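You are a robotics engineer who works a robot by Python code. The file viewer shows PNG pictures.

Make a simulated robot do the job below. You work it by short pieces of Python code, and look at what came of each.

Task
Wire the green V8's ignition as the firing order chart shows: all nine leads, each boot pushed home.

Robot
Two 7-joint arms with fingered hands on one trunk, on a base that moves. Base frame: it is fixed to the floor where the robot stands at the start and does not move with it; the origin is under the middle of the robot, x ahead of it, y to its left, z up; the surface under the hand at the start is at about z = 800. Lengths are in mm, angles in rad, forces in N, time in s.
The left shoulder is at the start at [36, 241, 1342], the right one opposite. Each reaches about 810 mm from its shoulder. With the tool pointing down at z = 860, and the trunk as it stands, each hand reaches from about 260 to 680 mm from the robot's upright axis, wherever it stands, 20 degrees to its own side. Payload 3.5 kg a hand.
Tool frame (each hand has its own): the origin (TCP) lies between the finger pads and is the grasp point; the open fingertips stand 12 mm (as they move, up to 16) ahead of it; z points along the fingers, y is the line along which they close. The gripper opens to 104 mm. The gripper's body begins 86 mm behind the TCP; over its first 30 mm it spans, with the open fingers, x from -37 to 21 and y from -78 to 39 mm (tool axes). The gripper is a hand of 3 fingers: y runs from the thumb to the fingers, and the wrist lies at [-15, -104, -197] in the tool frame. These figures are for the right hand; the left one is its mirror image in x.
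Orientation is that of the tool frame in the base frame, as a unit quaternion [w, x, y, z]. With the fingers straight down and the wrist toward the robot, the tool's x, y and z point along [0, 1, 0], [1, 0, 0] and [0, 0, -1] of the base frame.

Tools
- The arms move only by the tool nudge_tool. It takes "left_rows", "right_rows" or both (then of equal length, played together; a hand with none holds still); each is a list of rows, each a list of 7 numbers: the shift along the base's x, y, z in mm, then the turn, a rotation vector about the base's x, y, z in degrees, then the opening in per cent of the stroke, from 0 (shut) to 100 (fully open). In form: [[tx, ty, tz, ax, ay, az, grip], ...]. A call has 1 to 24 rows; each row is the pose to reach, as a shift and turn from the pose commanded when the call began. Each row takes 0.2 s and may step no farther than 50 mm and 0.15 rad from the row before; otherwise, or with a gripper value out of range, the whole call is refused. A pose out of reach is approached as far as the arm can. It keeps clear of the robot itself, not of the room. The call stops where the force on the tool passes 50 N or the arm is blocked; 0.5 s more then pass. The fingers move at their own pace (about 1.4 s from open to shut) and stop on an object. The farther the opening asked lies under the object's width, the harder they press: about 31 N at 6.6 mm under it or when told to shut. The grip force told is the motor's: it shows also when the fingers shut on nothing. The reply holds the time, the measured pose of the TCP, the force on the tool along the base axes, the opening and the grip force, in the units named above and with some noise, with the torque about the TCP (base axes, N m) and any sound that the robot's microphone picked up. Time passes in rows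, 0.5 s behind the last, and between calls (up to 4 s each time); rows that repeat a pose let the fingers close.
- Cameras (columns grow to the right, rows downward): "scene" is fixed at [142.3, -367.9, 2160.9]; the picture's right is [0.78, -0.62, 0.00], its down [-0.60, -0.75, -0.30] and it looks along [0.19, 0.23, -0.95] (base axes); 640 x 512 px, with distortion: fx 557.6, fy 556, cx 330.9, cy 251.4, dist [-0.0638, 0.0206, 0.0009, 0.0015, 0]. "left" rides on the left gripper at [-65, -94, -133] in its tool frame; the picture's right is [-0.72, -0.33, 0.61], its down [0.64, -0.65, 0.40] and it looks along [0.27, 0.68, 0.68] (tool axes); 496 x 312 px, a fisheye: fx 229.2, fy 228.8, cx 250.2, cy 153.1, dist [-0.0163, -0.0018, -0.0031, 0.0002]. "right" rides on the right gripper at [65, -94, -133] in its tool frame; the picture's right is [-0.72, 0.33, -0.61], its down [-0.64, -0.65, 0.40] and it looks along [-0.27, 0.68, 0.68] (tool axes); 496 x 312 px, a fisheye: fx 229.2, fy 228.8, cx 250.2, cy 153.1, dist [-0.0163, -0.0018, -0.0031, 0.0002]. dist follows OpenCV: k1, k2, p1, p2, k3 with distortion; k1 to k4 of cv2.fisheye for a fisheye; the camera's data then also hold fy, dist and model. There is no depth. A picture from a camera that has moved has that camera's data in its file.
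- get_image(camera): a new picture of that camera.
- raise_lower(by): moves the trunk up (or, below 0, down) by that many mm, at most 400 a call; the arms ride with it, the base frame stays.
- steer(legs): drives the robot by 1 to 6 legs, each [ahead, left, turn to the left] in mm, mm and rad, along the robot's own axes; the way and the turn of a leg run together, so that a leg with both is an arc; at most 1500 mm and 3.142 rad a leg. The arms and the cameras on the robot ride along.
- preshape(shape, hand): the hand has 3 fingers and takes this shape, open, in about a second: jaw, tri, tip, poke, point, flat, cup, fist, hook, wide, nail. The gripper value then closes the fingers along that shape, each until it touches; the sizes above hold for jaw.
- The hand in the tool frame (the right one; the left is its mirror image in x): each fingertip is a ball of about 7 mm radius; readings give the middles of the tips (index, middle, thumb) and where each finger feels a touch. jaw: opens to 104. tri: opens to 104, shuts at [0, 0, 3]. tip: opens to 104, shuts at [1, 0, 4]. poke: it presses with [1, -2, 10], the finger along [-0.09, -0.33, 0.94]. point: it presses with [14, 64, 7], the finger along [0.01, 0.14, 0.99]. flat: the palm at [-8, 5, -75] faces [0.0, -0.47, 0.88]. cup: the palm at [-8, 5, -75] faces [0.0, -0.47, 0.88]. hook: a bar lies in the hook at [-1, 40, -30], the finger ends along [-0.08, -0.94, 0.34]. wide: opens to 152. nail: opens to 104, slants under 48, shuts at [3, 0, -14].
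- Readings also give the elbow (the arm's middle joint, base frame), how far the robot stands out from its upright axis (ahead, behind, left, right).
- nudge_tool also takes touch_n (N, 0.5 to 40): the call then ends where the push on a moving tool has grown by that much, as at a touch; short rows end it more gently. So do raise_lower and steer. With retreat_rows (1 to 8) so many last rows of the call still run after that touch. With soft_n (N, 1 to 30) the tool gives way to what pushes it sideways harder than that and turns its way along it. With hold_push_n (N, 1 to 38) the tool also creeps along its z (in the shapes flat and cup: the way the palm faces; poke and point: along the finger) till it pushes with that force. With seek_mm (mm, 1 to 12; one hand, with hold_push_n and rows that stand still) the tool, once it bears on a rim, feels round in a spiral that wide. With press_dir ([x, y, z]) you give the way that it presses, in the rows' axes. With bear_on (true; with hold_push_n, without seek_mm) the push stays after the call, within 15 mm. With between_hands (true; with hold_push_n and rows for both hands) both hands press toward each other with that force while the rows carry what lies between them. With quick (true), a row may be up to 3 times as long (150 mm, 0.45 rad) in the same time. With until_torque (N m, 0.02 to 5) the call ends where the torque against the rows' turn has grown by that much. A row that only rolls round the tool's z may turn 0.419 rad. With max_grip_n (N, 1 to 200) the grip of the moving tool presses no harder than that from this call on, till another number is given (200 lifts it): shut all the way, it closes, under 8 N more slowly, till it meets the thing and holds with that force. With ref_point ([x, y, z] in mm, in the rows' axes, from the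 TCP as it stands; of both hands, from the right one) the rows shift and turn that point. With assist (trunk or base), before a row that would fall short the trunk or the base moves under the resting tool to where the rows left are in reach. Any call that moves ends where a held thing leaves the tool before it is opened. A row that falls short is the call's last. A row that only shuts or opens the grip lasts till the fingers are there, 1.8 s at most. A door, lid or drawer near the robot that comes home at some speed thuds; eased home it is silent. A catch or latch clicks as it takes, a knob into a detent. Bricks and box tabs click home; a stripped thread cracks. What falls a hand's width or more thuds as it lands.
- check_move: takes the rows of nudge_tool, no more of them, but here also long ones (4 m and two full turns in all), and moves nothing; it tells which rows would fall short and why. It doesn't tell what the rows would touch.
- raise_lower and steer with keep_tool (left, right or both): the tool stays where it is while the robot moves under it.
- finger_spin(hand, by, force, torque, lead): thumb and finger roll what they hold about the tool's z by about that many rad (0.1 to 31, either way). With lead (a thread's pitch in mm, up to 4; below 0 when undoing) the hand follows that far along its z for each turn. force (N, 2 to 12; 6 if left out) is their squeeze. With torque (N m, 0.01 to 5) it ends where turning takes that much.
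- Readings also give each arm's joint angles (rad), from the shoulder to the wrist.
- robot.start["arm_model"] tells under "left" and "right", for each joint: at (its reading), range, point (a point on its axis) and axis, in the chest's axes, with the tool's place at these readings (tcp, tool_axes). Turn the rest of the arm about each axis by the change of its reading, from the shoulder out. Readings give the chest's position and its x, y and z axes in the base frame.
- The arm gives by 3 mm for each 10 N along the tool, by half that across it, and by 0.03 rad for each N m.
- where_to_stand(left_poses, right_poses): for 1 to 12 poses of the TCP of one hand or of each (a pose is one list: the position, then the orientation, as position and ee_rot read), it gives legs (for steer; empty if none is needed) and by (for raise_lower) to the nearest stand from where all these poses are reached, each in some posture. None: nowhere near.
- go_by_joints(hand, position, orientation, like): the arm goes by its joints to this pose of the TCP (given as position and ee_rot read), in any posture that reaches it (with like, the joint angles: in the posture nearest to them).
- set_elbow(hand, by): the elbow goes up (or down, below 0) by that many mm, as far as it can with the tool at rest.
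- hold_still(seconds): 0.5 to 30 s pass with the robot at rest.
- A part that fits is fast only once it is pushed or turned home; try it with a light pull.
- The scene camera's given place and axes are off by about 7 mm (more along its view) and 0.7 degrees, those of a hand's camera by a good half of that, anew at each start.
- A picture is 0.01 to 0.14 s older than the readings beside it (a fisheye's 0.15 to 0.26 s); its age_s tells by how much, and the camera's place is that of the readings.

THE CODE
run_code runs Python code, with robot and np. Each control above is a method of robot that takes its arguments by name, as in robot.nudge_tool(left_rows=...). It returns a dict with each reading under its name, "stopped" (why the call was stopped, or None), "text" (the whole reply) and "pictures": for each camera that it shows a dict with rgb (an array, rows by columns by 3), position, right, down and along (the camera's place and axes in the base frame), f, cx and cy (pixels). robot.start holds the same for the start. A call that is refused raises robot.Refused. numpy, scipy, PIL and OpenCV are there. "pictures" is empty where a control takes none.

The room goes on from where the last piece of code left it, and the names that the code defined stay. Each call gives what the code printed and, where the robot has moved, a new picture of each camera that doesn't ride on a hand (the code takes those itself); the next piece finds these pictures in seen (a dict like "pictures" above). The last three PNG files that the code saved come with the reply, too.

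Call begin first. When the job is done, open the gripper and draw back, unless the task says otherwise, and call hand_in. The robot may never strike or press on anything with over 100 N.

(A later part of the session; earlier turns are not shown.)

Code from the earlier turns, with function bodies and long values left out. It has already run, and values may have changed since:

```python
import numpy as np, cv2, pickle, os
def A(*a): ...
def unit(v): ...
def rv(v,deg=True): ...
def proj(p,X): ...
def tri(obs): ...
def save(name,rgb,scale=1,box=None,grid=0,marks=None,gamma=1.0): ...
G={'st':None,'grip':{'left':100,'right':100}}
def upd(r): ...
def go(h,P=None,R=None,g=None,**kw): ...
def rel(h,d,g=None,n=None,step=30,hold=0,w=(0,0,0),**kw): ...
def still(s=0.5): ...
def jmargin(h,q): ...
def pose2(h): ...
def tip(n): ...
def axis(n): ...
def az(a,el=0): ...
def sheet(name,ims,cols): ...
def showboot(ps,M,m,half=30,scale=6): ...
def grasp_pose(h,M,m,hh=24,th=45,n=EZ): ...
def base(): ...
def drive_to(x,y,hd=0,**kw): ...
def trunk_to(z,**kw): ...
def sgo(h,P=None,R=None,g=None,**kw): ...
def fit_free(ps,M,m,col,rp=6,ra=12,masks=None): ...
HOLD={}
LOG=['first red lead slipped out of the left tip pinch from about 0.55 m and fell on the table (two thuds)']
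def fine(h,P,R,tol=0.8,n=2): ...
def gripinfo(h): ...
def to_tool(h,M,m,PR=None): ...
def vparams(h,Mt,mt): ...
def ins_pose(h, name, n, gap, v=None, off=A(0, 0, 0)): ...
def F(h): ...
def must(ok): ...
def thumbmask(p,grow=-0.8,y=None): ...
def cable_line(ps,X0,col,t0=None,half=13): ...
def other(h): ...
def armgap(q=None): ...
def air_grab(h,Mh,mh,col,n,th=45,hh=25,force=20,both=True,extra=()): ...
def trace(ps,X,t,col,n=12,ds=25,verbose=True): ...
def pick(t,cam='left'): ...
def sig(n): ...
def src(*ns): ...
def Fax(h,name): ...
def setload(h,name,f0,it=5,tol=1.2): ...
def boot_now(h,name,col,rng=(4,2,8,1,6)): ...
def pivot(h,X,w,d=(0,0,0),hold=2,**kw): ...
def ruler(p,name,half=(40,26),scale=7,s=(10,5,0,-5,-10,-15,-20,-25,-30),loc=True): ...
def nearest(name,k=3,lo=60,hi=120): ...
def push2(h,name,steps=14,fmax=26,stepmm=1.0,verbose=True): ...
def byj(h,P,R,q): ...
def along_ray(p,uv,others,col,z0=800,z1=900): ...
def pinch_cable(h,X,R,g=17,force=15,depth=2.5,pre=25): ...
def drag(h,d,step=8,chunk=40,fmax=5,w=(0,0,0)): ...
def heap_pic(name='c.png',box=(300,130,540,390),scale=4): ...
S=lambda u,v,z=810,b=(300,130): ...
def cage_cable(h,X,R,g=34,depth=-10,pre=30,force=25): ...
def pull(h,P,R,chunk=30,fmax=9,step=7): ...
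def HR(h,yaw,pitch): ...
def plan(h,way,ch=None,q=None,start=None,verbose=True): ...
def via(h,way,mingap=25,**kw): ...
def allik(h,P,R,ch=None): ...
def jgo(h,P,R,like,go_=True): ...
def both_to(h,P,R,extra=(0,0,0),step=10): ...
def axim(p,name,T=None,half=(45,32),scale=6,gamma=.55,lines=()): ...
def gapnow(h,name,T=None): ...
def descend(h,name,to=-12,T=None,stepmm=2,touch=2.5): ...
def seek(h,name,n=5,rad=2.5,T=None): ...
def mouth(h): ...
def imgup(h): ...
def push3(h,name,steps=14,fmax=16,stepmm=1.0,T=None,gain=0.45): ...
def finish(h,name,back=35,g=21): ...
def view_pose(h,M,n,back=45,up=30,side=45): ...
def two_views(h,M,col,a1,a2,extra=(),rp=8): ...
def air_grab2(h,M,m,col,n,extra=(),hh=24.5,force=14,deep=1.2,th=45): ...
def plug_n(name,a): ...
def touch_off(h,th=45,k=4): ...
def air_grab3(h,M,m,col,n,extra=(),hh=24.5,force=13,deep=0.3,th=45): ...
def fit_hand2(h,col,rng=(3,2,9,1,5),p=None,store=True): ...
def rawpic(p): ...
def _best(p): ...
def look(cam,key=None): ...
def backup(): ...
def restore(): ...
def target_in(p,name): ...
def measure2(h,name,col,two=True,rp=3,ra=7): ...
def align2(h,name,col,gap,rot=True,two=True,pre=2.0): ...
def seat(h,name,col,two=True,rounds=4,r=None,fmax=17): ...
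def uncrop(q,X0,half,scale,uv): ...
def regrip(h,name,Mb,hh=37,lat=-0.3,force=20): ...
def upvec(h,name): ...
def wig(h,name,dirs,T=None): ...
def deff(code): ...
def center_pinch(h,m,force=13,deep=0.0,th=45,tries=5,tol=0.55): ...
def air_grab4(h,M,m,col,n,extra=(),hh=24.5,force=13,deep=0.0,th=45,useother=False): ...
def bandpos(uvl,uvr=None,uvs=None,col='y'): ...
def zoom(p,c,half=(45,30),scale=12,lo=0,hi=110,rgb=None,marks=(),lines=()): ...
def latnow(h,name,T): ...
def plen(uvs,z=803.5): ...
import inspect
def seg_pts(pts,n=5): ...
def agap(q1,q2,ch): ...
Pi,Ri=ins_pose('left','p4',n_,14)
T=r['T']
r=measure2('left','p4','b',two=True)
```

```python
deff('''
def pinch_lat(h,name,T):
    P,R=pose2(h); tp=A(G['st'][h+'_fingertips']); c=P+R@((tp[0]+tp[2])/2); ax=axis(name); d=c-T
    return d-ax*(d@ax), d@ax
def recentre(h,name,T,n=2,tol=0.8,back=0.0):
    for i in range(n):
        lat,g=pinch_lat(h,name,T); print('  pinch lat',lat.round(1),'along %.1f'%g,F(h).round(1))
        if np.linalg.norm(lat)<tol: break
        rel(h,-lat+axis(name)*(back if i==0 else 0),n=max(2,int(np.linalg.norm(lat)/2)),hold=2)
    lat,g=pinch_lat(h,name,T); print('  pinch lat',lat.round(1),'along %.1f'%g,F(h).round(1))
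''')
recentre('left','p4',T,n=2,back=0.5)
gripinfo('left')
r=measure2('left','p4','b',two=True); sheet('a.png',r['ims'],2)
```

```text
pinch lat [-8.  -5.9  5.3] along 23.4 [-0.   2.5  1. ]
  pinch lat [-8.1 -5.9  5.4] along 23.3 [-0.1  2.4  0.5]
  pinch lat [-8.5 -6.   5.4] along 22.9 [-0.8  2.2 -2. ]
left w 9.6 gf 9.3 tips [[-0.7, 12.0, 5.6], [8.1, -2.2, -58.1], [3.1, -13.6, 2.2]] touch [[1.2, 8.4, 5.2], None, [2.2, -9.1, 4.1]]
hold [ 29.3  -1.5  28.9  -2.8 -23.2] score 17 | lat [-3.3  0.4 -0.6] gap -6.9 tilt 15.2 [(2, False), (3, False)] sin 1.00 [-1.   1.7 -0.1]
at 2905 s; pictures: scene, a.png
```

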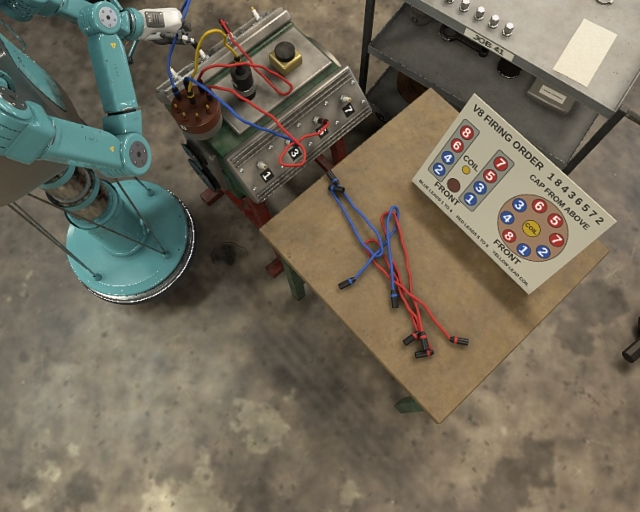

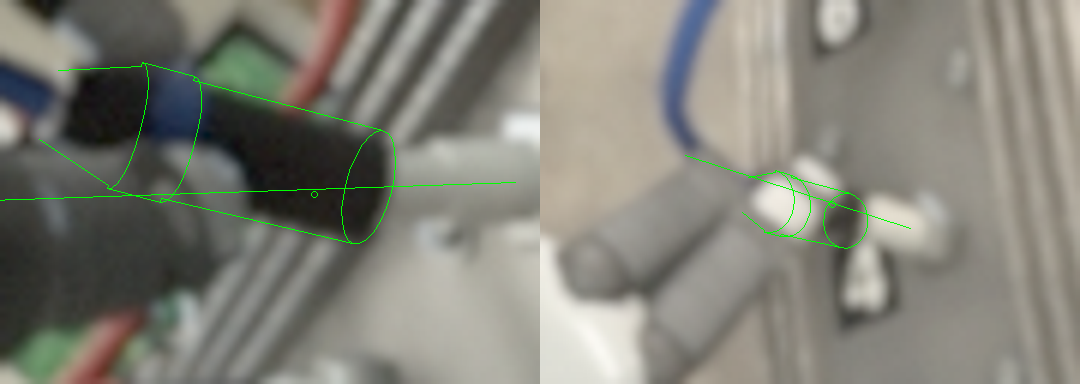

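```python
print(G['st']['left_joint angles'],jmargin('left',A(G['st']['left_joint angles'])),G['st']['chest position'],base())
print(robot.check_move(left_rows=[[8,6,-5,0,0,0,0]])['text'])
print(G['st']['right_joint angles'],np.min(jmargin('right',A(G['st']['right_joint angles']))))
```

```text
[0.675, 0.101, -1.885, 0.243, 1.012, 1.243, 0.051] [1.83 0.5  0.68 0.21 1.85 0.76 2.95] [-34.3, 597.8, 1358.9] [-48.5  595.5    0.02]
left hand would fall short: row 1 (row 1: the arm is stretched; short by 10.0 mm and 0.0 rad; the last pose is in reach with the trunk moved by -100.0 mm; with assist the robot looks for a place from which the rows are in reach)
left fingertips at the last pose, as now bent (base frame): [[468.0, 662.0, 871.0], [429.0, 711.0, 891.0], [465.0, 680.0, 852.0]]
[0.429, 0.141, -0.822, 2.082, -0.298, -1.73, 1.452] 0.2771300000000001
at 2905 s; pictures: scene
```

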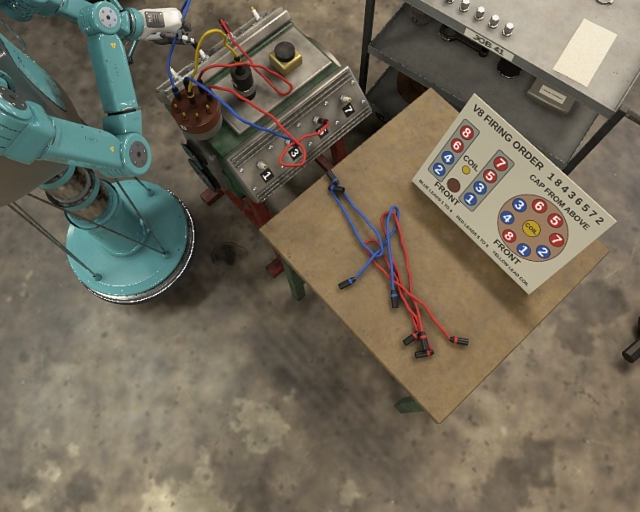

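```python
rel('right',(0,0,0),g=60,hold=4,max_grip_n=200)
Ph0,Rh0=pose2('right'); go('right',Ph0-Rh0[:,2]*40+A(-10,0,40),None,step=15)
print(F('left').round(1)); P0=pose2('left')[0]
r_=upd(robot.raise_lower(by=-55,keep_tool='left')); print(r_['stopped'],pose2('left')[0]-P0,F('left').round(1),G['st']['left_joint angles'],pose2('right')[0])
lat,g_=pinch_lat('left','p4',T); rel('left',-lat*0.55,n=3,hold=2); print(F('left').round(1)); gripinfo('left')
lat,g_=pinch_lat('left','p4',T); print(lat)
r=measure2('left','p4','b',two=True); sheet('a.png',r['ims'],2)
save('c.png',r['ps'][1]['rgb'],scale=2,gamma=0.8)
```

```text
[ 0.3  1.7 -0.3]
None [ 0.53 -0.34  0.71] [ 1.1  1.4 -0.9] [0.784, 0.483, -1.724, 1.037, 1.005, 0.939, -0.265] [ 381.75  546.04 1090.23]
[-1.4  0.4  1.6]
left w 7.0 gf 8.5 tips [[-0.9, 10.9, 4.5], [9.1, -2.1, -57.9], [-0.3, -12.3, 3.2]] touch [[0.9, 7.5, 4.5], None, [0.8, -6.6, 6.2]]
[-4.69 -2.47  2.14]
hold [ 29.5  -3.2  40.3  -2.3 -18.6] score 15 | lat [ 0.6 -0.6  0.6] gap -8.4 tilt 6.2 [(2, False), (4, False)] sin 1.00 [1.8 0.9 1. ]
at 2913 s; pictures: scene, a.png, c.png
```

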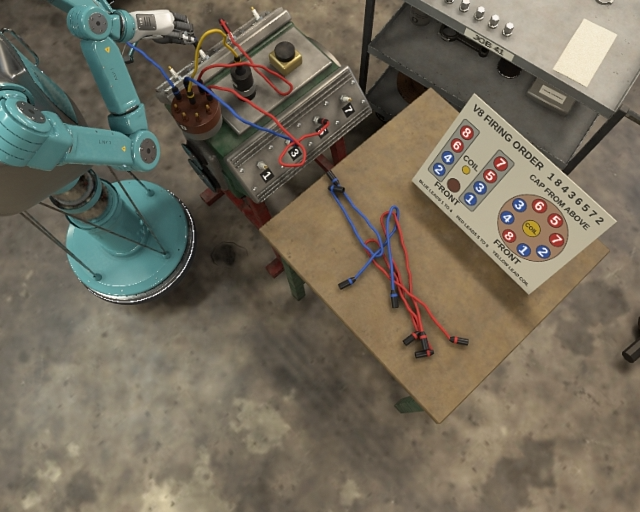

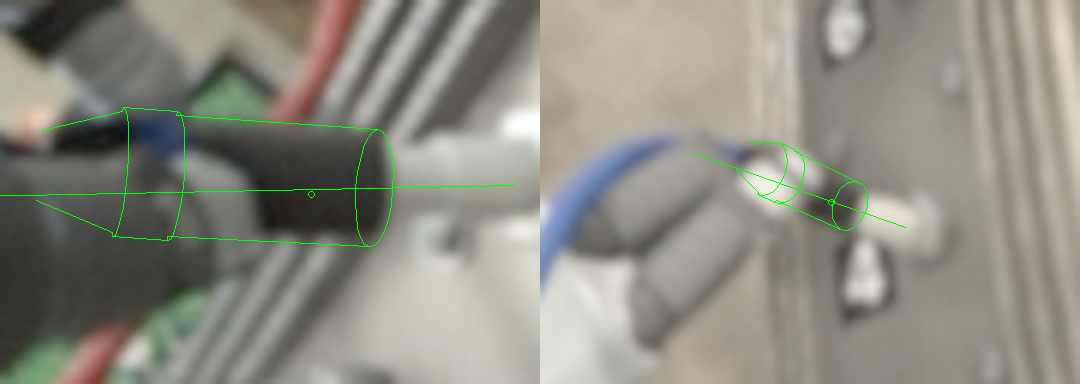

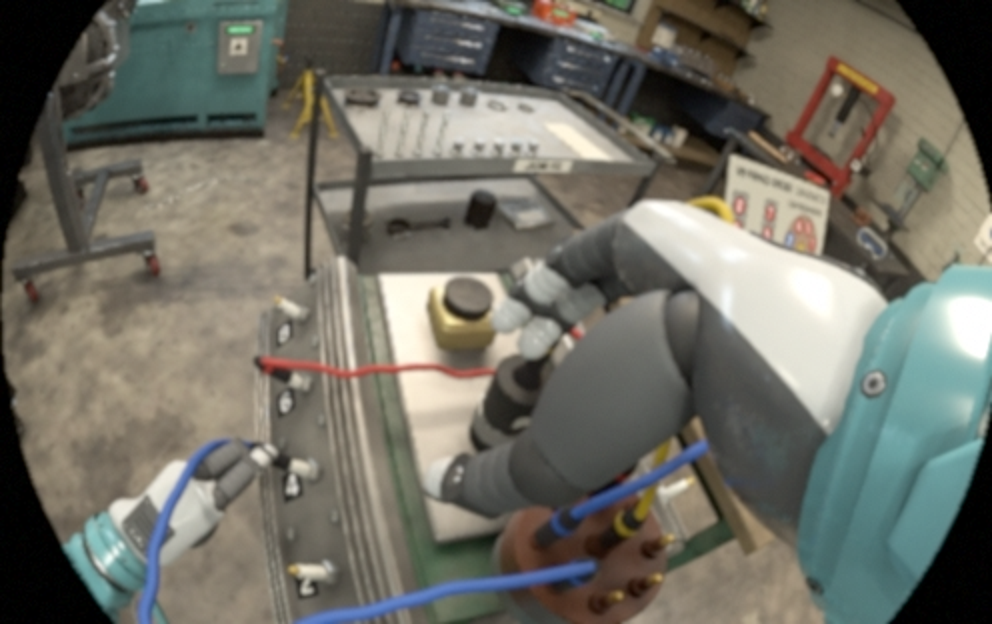

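```python
rel('left',-plug_n('p4',90)*2.2,n=2,hold=2); print(F('left').round(1))
push3('left','p4',steps=6,fmax=6.5,T=T)
gripinfo('left')
r=measure2('left','p4','b',two=True); sheet('a.png',r['ims'],2)
```

```text
[-1.6  0.3  1.9]
 1 gap -5.8 [-0.   0.2 -0.2] F 3.1 [-1.6 -0.5  0.4]  6.6 [0.6, -11.5, 2.6]
 2 gap -7.1 [-0.9  0.3 -0.3] F 1.0 [-1.7 -0.2  0.1]  4.8 [-0.4, -7.1, 1.6]
 3 gap -9.6 [-2.5 -1.   0.8] F 1.3 [-1.2 -0.4  0.3]  6.3 [-0.4, -7.1, 1.6]
 4 gap -10.7 [-3.  -0.7  0.5] F 1.1 [-1.2 -0.8  0.7]  5.5 [-0.4, -7.1, 1.6]
 5 gap -11.0 [-3.  -0.3  0.1] F 1.3 [-1.3 -0.8  0.7]  6.1 [0.0, -6.2, 1.2]
 6 gap -11.4 [-3.6 -0.1 -0.1] F 1.2 [-1.7 -0.4  0.2]  6.0 [0.0, -6.2, 1.2]
left w 6.0 gf 4.2 tips [[-1.2, 6.3, 3.4], [8.4, -2.9, -54.2], [0.0, -6.2, 1.2]] touch None
hold [ 22.7  -4.9  44.1  -2.6 -20. ] score 15 | lat [-1.1 -0.8  0.7] gap -6.8 tilt 8.6 [(2, False), (4, False)] sin 1.00 [3.  1.2 1.6]
at 2920 s; pictures: scene, a.png
```

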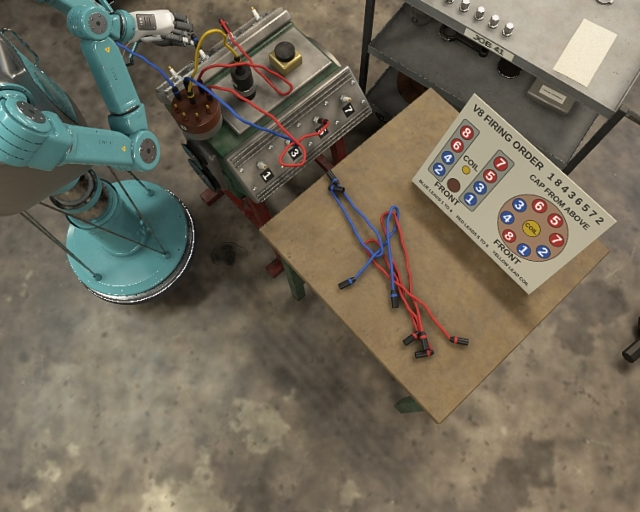

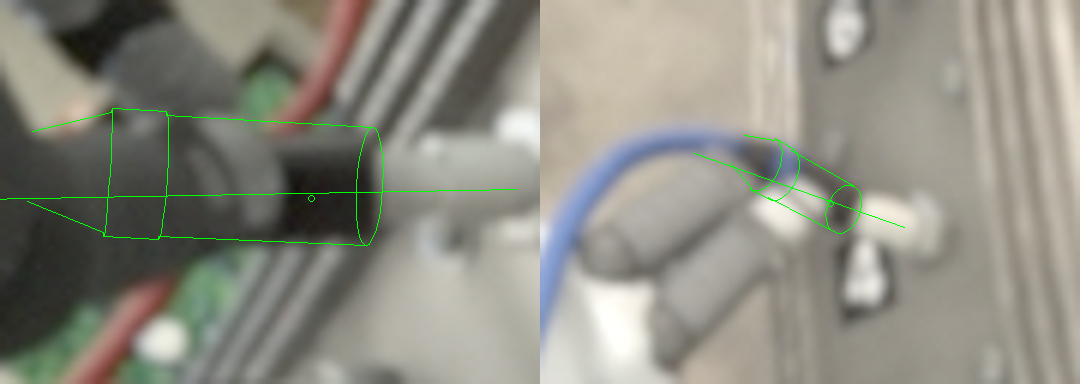

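```python
rel('left',(0,0,0),g=26,hold=4,max_grip_n=200)
still(0.5); pl=look('left'); p=look('right')
ax=axis('p4')
M,m,s=fit_free([pl,p],T-ax*7,-ax,'b',rp=4,ra=12,masks=[thumbmask('left',pl) if False else None,None]) if False else fit_free([pl,p],T-ax*7,-ax,'b',rp=4,ra=12)
d=M-T; print('gap',d@ax,'lat',(d-ax*(d@ax)).round(1),'m',m.round(2),'tilt',np.degrees(np.arccos(-m@ax)),s, F('left').round(1))
sheet('a.png',showboot([pl,p],M,m,half=35,scale=7),2)
print(vparams(*to_tool('left',M,m)) if False else '', pinch_lat('left','p4',T))
```

```text
gap -6.389436587386084 lat [-0.3  0.4 -0.4] m [ 0.06 -0.49 -0.87] tilt 15.82567407010407 16.64237462027681 [-0.3 -0.4 -0.2]
 (array([-7.59, -2.41,  1.88]), np.float64(16.48168956000796))
at 2922 s; pictures: scene, a.png
```

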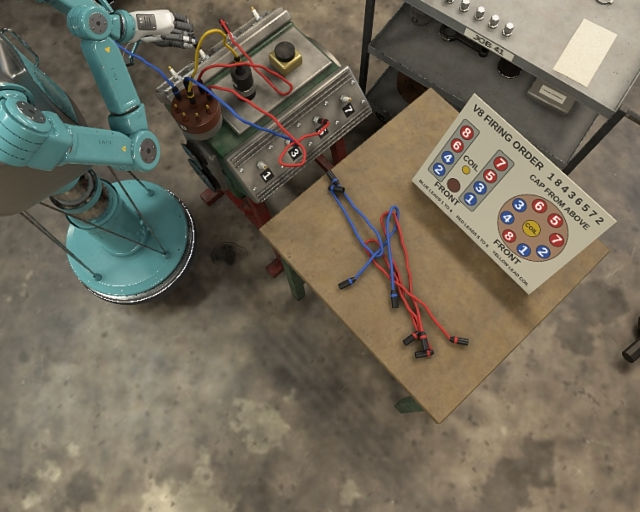

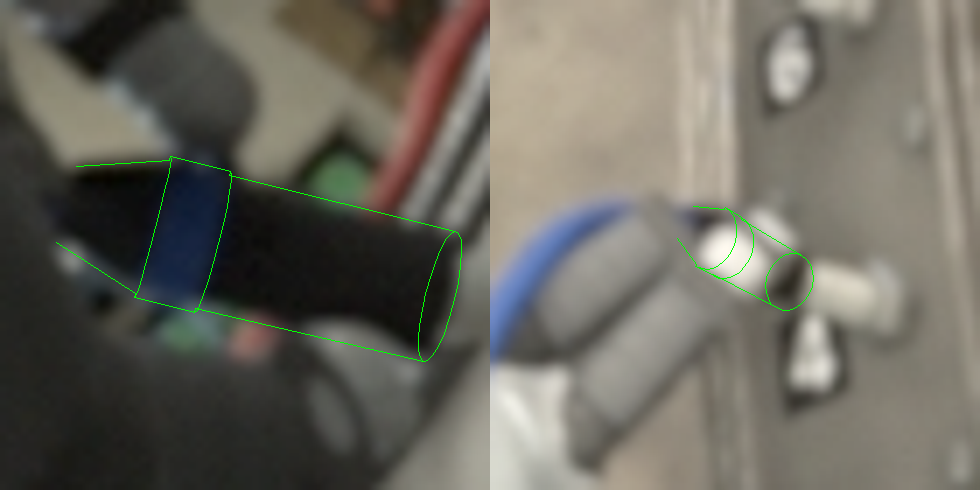

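```python
up=plug_n('p4',90); n_=plug_n('p4',14)
Hn=A(31.5,-0.3,44,-0.5,0)
P,R=ins_pose('left','p4',n_,-6.4,v=Hn,off=T-tip('p4'))
rel('left',(0,0,0),g=36,hold=2)
must(sgo('left',P+up*5.5,R,step=4,astep=0.04)); fine('left',P+up*5.5,R)
print(F('left').round(1),pinch_lat('left','p4',T))
still(0.5); pl=look('left'); p=look('right')
M,m,s=fit_free([pl,p],M,m,'b',rp=4,ra=12)
d=M-T; print('gap',d@ax,'lat',(d-ax*(d@ax)).round(1),'m',m.round(2),'tilt',np.degrees(np.arccos(-m@ax)),s)
sheet('a.png',showboot([pl,p],M,m,half=35,scale=7),2)
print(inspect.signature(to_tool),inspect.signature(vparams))
```

```text
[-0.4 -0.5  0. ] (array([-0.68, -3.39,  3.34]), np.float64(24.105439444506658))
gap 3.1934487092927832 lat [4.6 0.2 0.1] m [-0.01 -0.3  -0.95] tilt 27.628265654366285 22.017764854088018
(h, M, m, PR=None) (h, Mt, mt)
at 2927 s; pictures: scene, a.png
```

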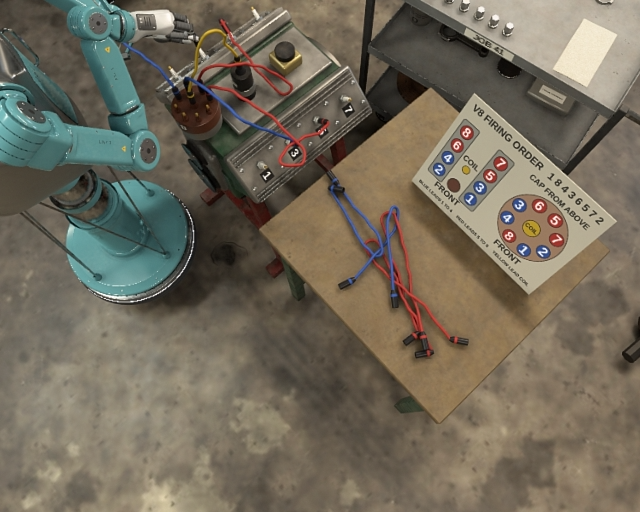

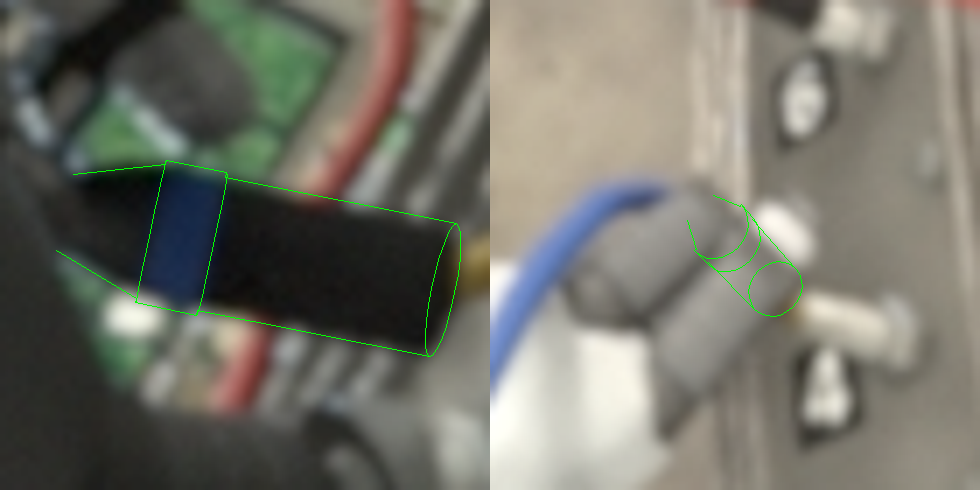

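```python
M1,m1,s=fit_free([pl],M,m,'b',rp=5,ra=10)
d=M1-T; print('gap',d@ax,'lat',(d-ax*(d@ax)).round(1),m1.round(2),s)
print('in tool',vparams('left',*to_tool('left',M1,m1)).round(1),vparams('left',*to_tool('left',M,m)).round(1))
rel('left',-n_*4.0+up*1.5,n=2,hold=2)
still(0.5); pl=look('left')
M1,m1,s=fit_free([pl],M1,m1,'b',rp=5,ra=10); v=vparams('left',*to_tool('left',M1,m1)); print('in tool',v.round(1),s)
d=M1-T; print('gap',d@ax,'lat',(d-ax*(d@ax)).round(1),m1.round(2))
sheet('a.png',showboot([pl],M1,m1,half=40,scale=7),2)
```

```text
gap 3.055013943819773 lat [ 6.1 -0.1  0.5] [ 0.02 -0.31 -0.95] 35.09272276948949
in tool [ 20.6  -6.2  38.2   6.1 -26.5] [ 20.5  -5.5  40.1   5.5 -27.5]
in tool [ 20.1  -3.3  38.1  -0.9 -25. ] 12.814831893717262
gap 7.692536289880416 lat [ 6.2  3.2 -2.7] [ 0.03 -0.33 -0.94]
at 2929 s; pictures: scene, a.png
```

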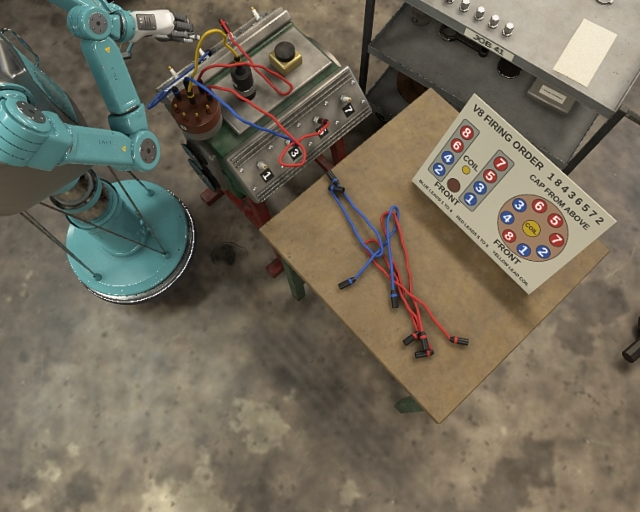

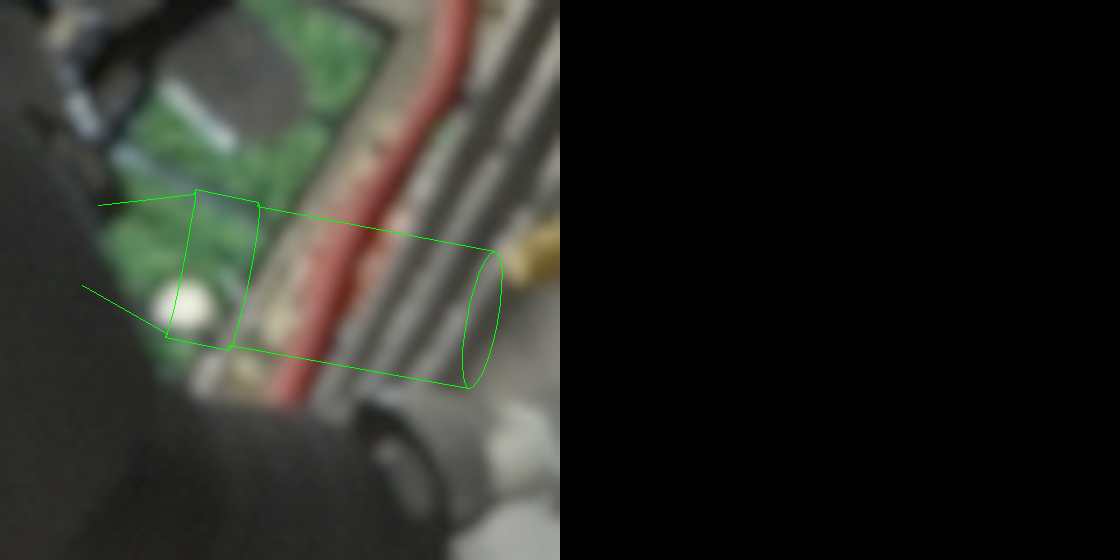

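```python
LOG.append('plug-end boot of blue lead 4 came off plug 4 during a re-grip and sprang back onto the left valve cover')
still(1.0); pl=look('left'); p=look('right'); sc=look('scene')
print(G['st'].get('heard'))
save('b.png',pl['rgb'],scale=2,gamma=0.8); save('c.png',p['rgb'],scale=2,gamma=0.8); save('a.png',sc['rgb'],scale=6,box=(120,20,260,150),gamma=0.8,grid=20)
```

```text
None
at 2930 s; pictures: scene, b.png, c.png, a.png
```

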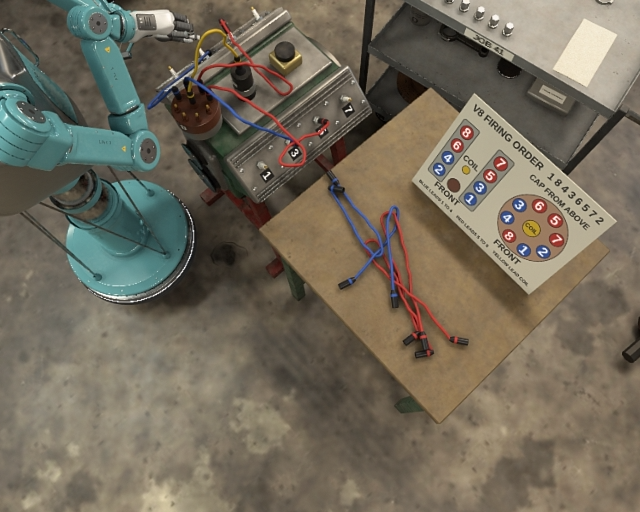

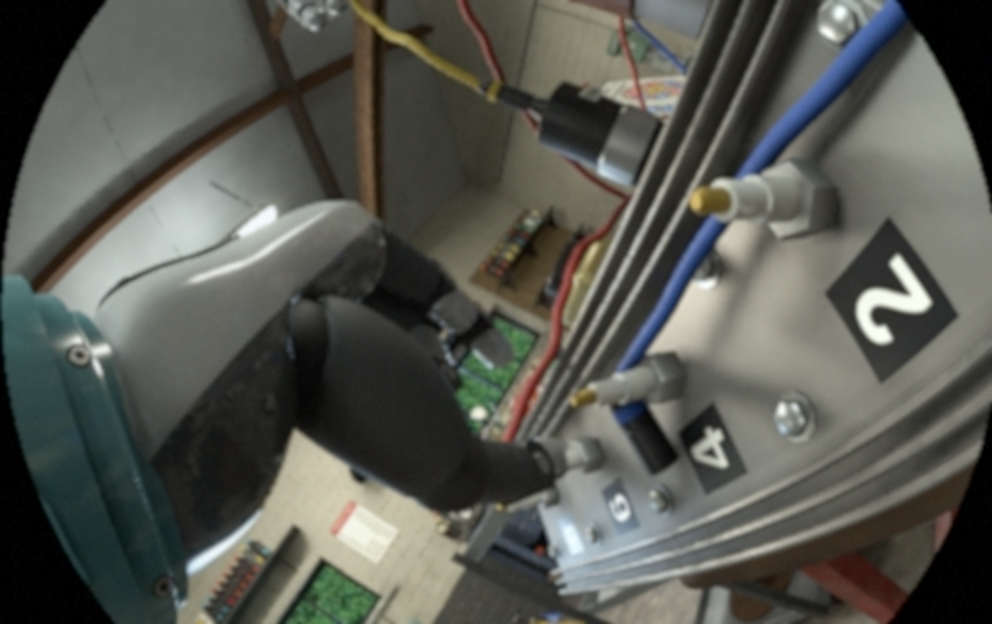

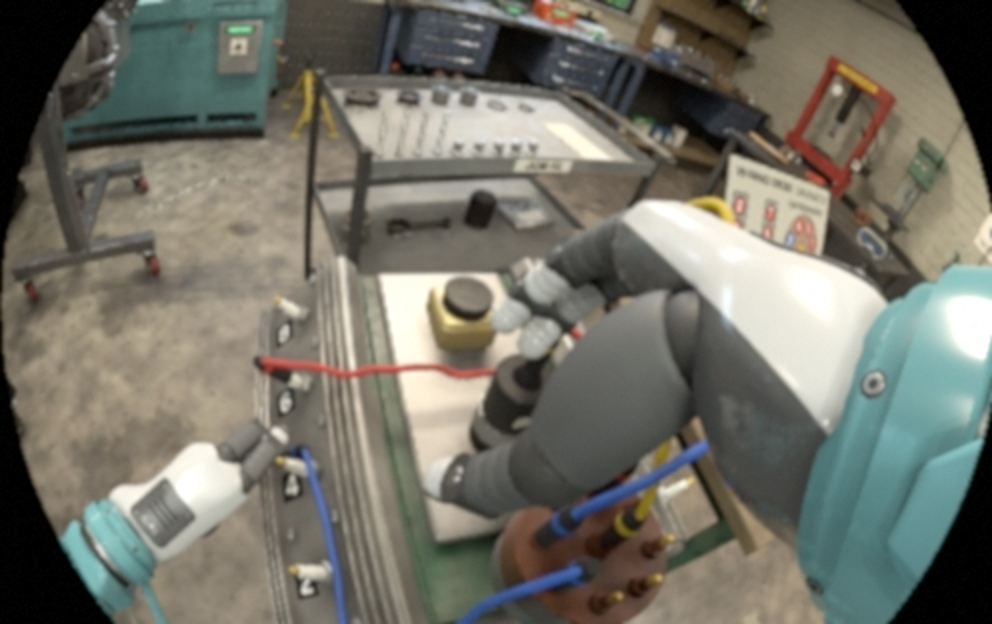

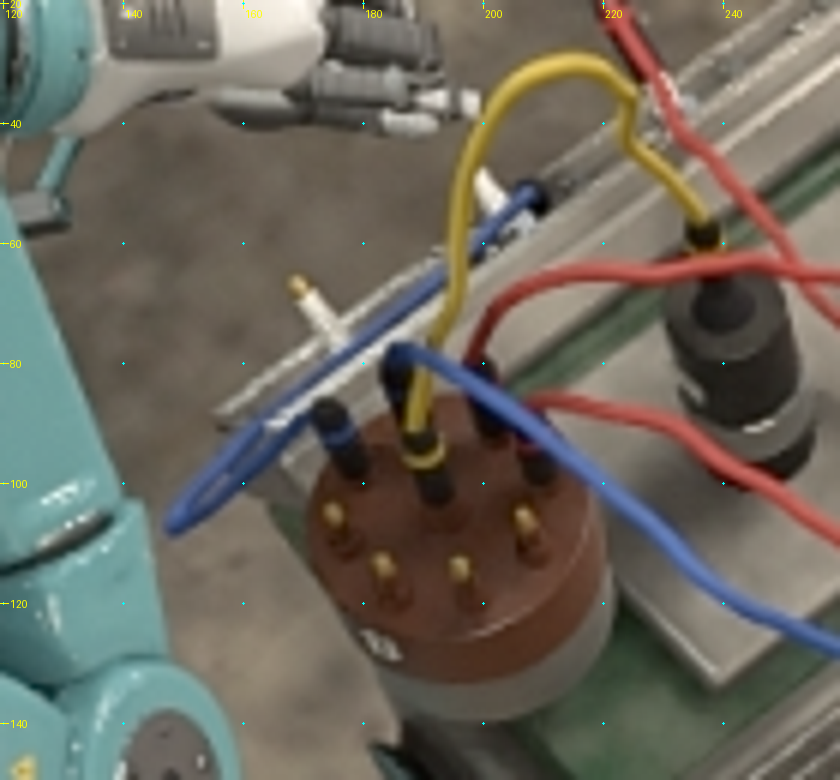

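```python
P0,R0=pose2('left')
go('left',P0+axis('p4')*70+A(-15,0,0),None,g=30,step=12,touch_n=4)
_,Rg_=grasp_pose('left',A(365,605,905),A(0,0,-1.),hh=27.5,th=44,n=az(170))
via('left',[(A(440,790,1010),Rg_)],step=20)
go('right',pose2('right')[0]+A(0,0,50),None,g=40,step=20)
trunk_to(1370)
drive_to(-170,690,0)
print(base(),pose2('left')[0],pose2('right')[0])
Rc_=rv((0,0,25))@rv((-22,0,0))@HR('right',0,8)
Xg=A(268,556,890)
print(plan('right',[(Xg-Rc_[:,2]*90,Rc_),(Xg,Rc_)]))
via('right',[(Xg-Rc_[:,2]*90,Rc_)],step=20)
still(0.8); p=look('right'); pl=look('left'); sc=look('scene')
save('b.png',pl['rgb'],scale=2,gamma=0.8); save('c.png',p['rgb'],scale=2,gamma=0.8,marks=proj(p,np.array([Xg])))
```

```text
left path: margin 0.12 clear 161 armgap 198 [ 1.9  0.9 -2.4  1.9  0.6  0.1 -0.2]
  off right 21.8 mm 0 deg
[-165.1   690.8     0.01] [ 317.77  885.57 1076.88] [ 254.16  639.48 1195.24]
right path: margin 0.13 clear 76 armgap 193 [ 0.2  0.4 -0.8  1.8 -0.3 -1.   0.4]
(array([ 0.18,  0.4 , -0.8 ,  1.76, -0.28, -0.98,  0.43]), np.float64(0.12544703771826105), 76, 193)
right path: margin 0.13 clear 143 armgap 193 [ 0.2  0.4 -0.8  2.1 -0.2 -1.3  0.3]
at 2946 s; pictures: scene, b.png, c.png
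```

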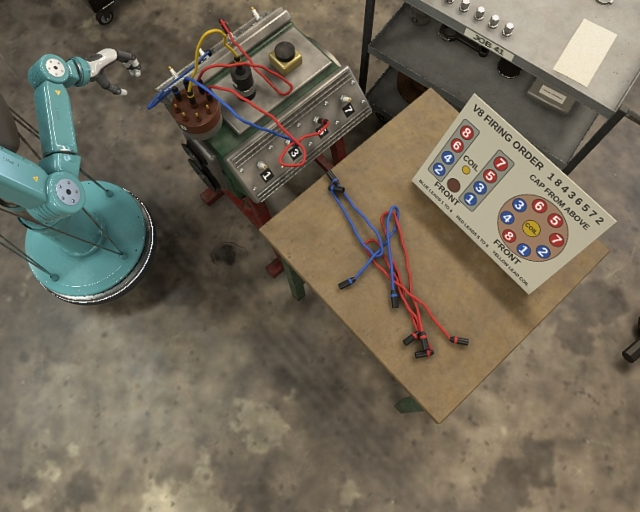

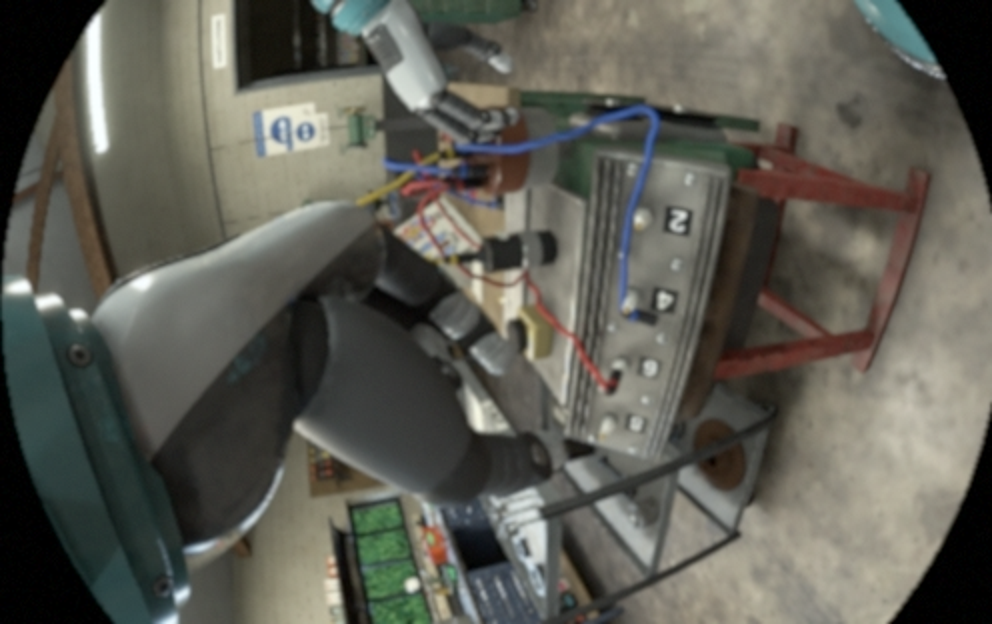

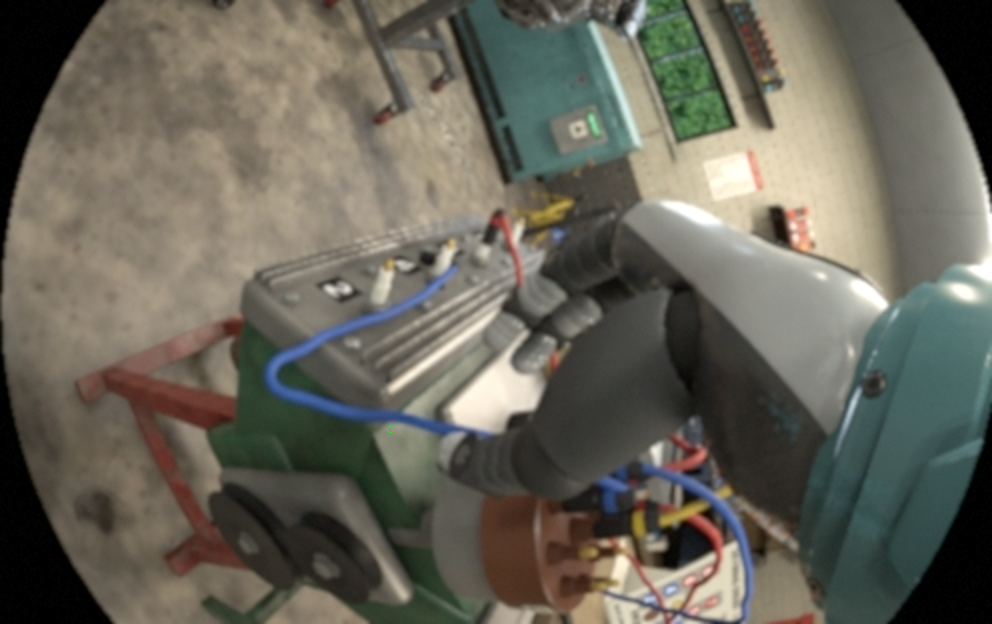

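```python
for uv in [(225,215),(210,211),(195,208),(180,207),(165,204),(150,199),(140,196),(136,188)]:
    print(uv,along_ray(p,uv,[pl],'b',z0=780,z1=1000))
print(tri([(p,(136,188)),(pl,(325,56)),(sc,(149,107))]))
```

```text
(225, 215) [array([303.8, 537.7, 902. ])]
(210, 211) [array([297.2, 547.3, 887.5])]
(195, 208) [array([289.6, 555.8, 873. ])]
(180, 207) [array([278.4, 562.8, 860.5])]
(165, 204) [array([324.6, 554.5, 780. ]), array([268.2, 571.8, 848. ])]
(150, 199) [array([293.4, 573.9, 788.5]), array([261.6, 582.2, 831.5])]
(140, 196) [array([266.2, 586.7, 806. ])]
(136, 188) [array([260.7, 599. , 811.5])]
(array([258.62, 598.92, 812.54]), array([[-0.77,  0.47],
       [-0.57,  0.84],
       [-0.05, -0.9 ]]))
at 2946 s; pictures: none, as the robot has not moved
```

```python
X,t,info=cable_line([p,pl],A(296,548,885),'b',t0=unit(A(-0.42,0.42,-0.8))); print(X.round(1),t.round(2),info)
yaw=np.degrees(np.arctan2(-t[0],t[1])); print(yaw)
Rc_=rv((0,0,38))@rv((-30,0,0))@HR('right',0,10)
print((Rc_.T@t).round(2), plan('right',[(X-Rc_[:,2]*60,Rc_),(X+Rc_[:,2]*11,Rc_)]))
must(sgo('right',X-Rc_[:,2]*60,Rc_,g=38,step=15))
cage_cable('right',X,Rc_,g=38,depth=-11,force=14)
```

```text
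[295.4 549.2 886. ] [-0.35  0.5  -0.79] {'sc': [0.96, 0.97], 'cond': 0.43, 'res': array([-0.,  0.])}
34.986629985456815
right path: margin 0.59 clear 62 armgap 242 [ 0.4  0.5 -1.   1.6 -0.3 -0.7  0.5]
[ 0.92 -0.03  0.38] (array([ 0.35,  0.54, -1.02,  1.63, -0.28, -0.74,  0.46]), np.float64(0.589162043241086), 62, 242)
off aim [1.5 2.2 0.9] [-0.1  0.7  1. ]
14 right w 0.2 gf 10.0 tips [[7.6, 4.6, 4.9], [-10.8, -0.1, 3.4], [0.2, -8.7, 3.9]] touch None
right tip spread 10.9 gf 10.0
at 2954 s; pictures: scene, a.png
```

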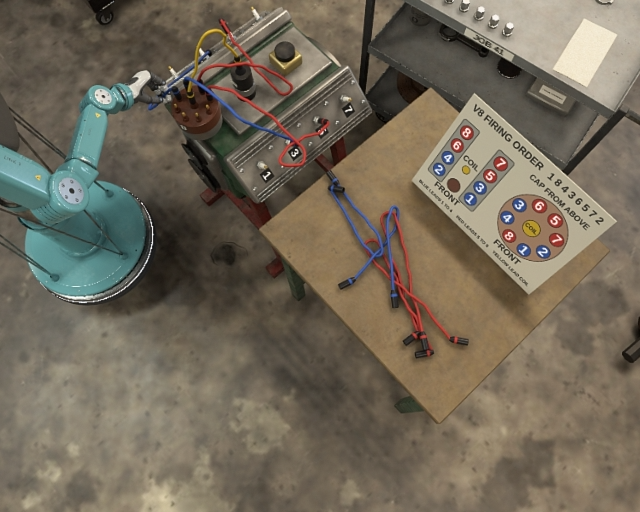

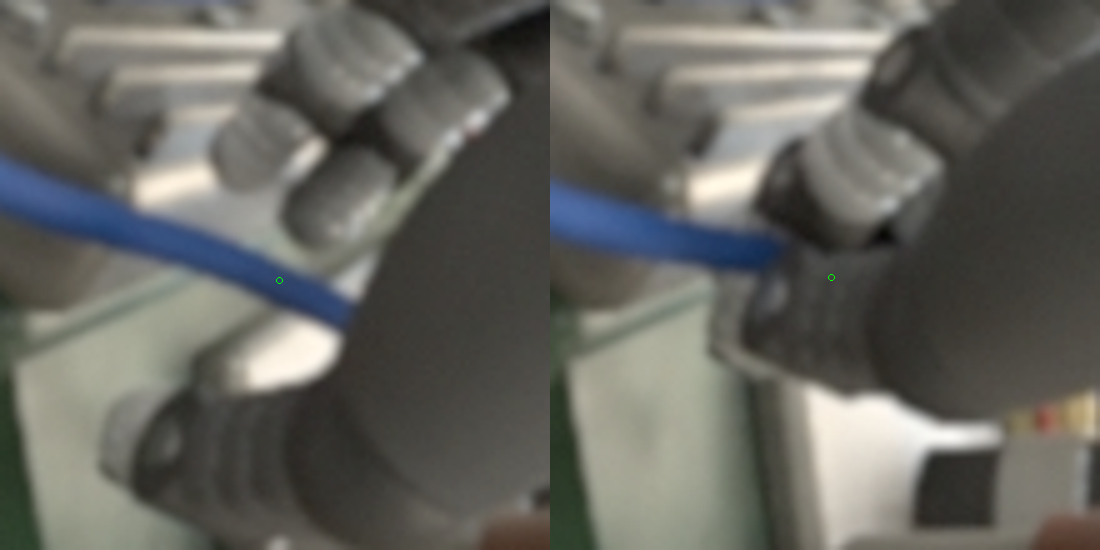

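```python
C4t=A(319,475,1008)
wps=[(A(296,588,938),30,-18),(A(330,604,995),15,0),(A(348,590,1065),5,15),(A(352,562,1104),2,28)]
way=[]
for X_,yw,rl in wps:
    R_=rv((0,0,yw))@rv((rl,0,0))@HR('right',0,8); way.append((X_+R_[:,2]*9,R_)); print(round(np.linalg.norm(X_-C4t)))
print(plan('right',way))
for P_,R_ in way[:2]:
    ok=pull('right',P_,R_,chunk=24,fmax=4,step=6)
    if not ok: break
still(0.5); p=look('right'); pl=look('left')
save('b.png',pl['rgb'],scale=2,gamma=0.8); save('c.png',p['rgb'],scale=2,gamma=0.8)
```

```text
135
130
132
134
right path: margin 0.59 clear 106 armgap 191 [ 0.5  0.5 -0.5  1.9  0.6 -1.2  0.8]
(array([ 0.51,  0.52, -0.49,  1.92,  0.57, -1.16,  0.85]), np.float64(0.5907146985407599), 106, 191)
[300. 561. 894.] [-0.1  0.3 -1. ] [-0.2  0.2 -0.2] sp 4.7  76
[300. 574. 912.] [-0.1  0.9 -0.8] [-0.2  0.4  0.2] sp 4.7  90
[300. 584. 931.] [ 0.5  1.  -0.8] [-0.  -0.1  0. ] sp 4.7  105
[310. 592. 949.] [ 0.2  1.3 -0.6] [ 0.1 -0.2  0.2] sp 4.7  112
[321. 597. 966.] [-0.1  1.2 -0.4] [-0.   0.1  0.2] sp 4.7  118
[331. 607. 986.] [-0.4  0.9 -0.2] [-0.1 -0.  -0.2] sp 4.7  129
at 2962 s; pictures: scene, b.png, c.png
```

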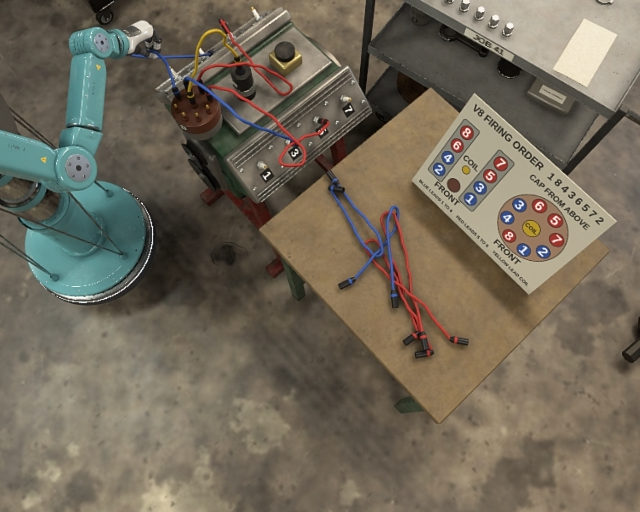

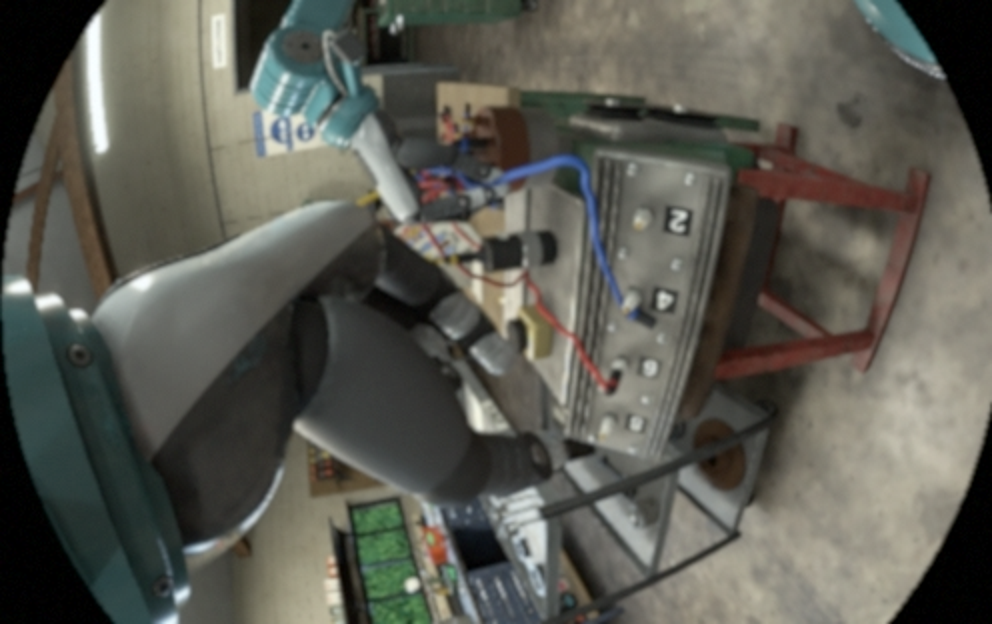

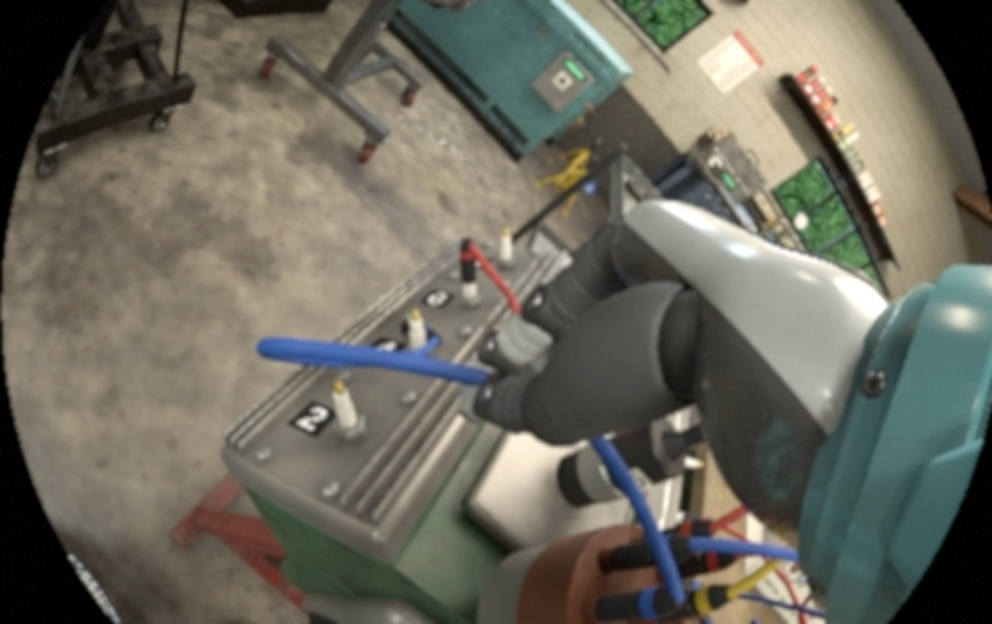

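```python
for P_,R_ in way[2:]:
    ok=pull('right',P_,R_,chunk=22,fmax=4,step=5)
    if not ok: break
still(1.5); p=look('right'); pl=look('left')
save('b.png',pl['rgb'],scale=2,gamma=0.8); save('c.png',p['rgb'],scale=2,gamma=0.8)
```

```text
[ 336.  602. 1004.] [ 0.3  0.5 -0.2] [-0.2  0.4  0.1] sp 4.7  132
[ 340.  600. 1023.] [ 0.1  0.5 -0.4] [-0.4 -0.   0. ] sp 4.7  141
[ 345.  594. 1038.] [-0.2  0.3 -0.4] [-0.1  0.  -0.1] sp 4.7  145
[ 350.  593. 1056.] [-0.6 -1.8 -2. ] [-0.3  0.6 -0.3] sp 4.2  155
[ 351.  584. 1068.] [-0.6 -1.3 -2. ] [ 0.2 -0.2  0.4] sp 4.2  158
[ 352.  576. 1083.] [-1.5 -1.9 -3.3] [-0.1  0.3  0. ] sp 4.2  163
at 2972 s; pictures: scene, b.png, c.png
```

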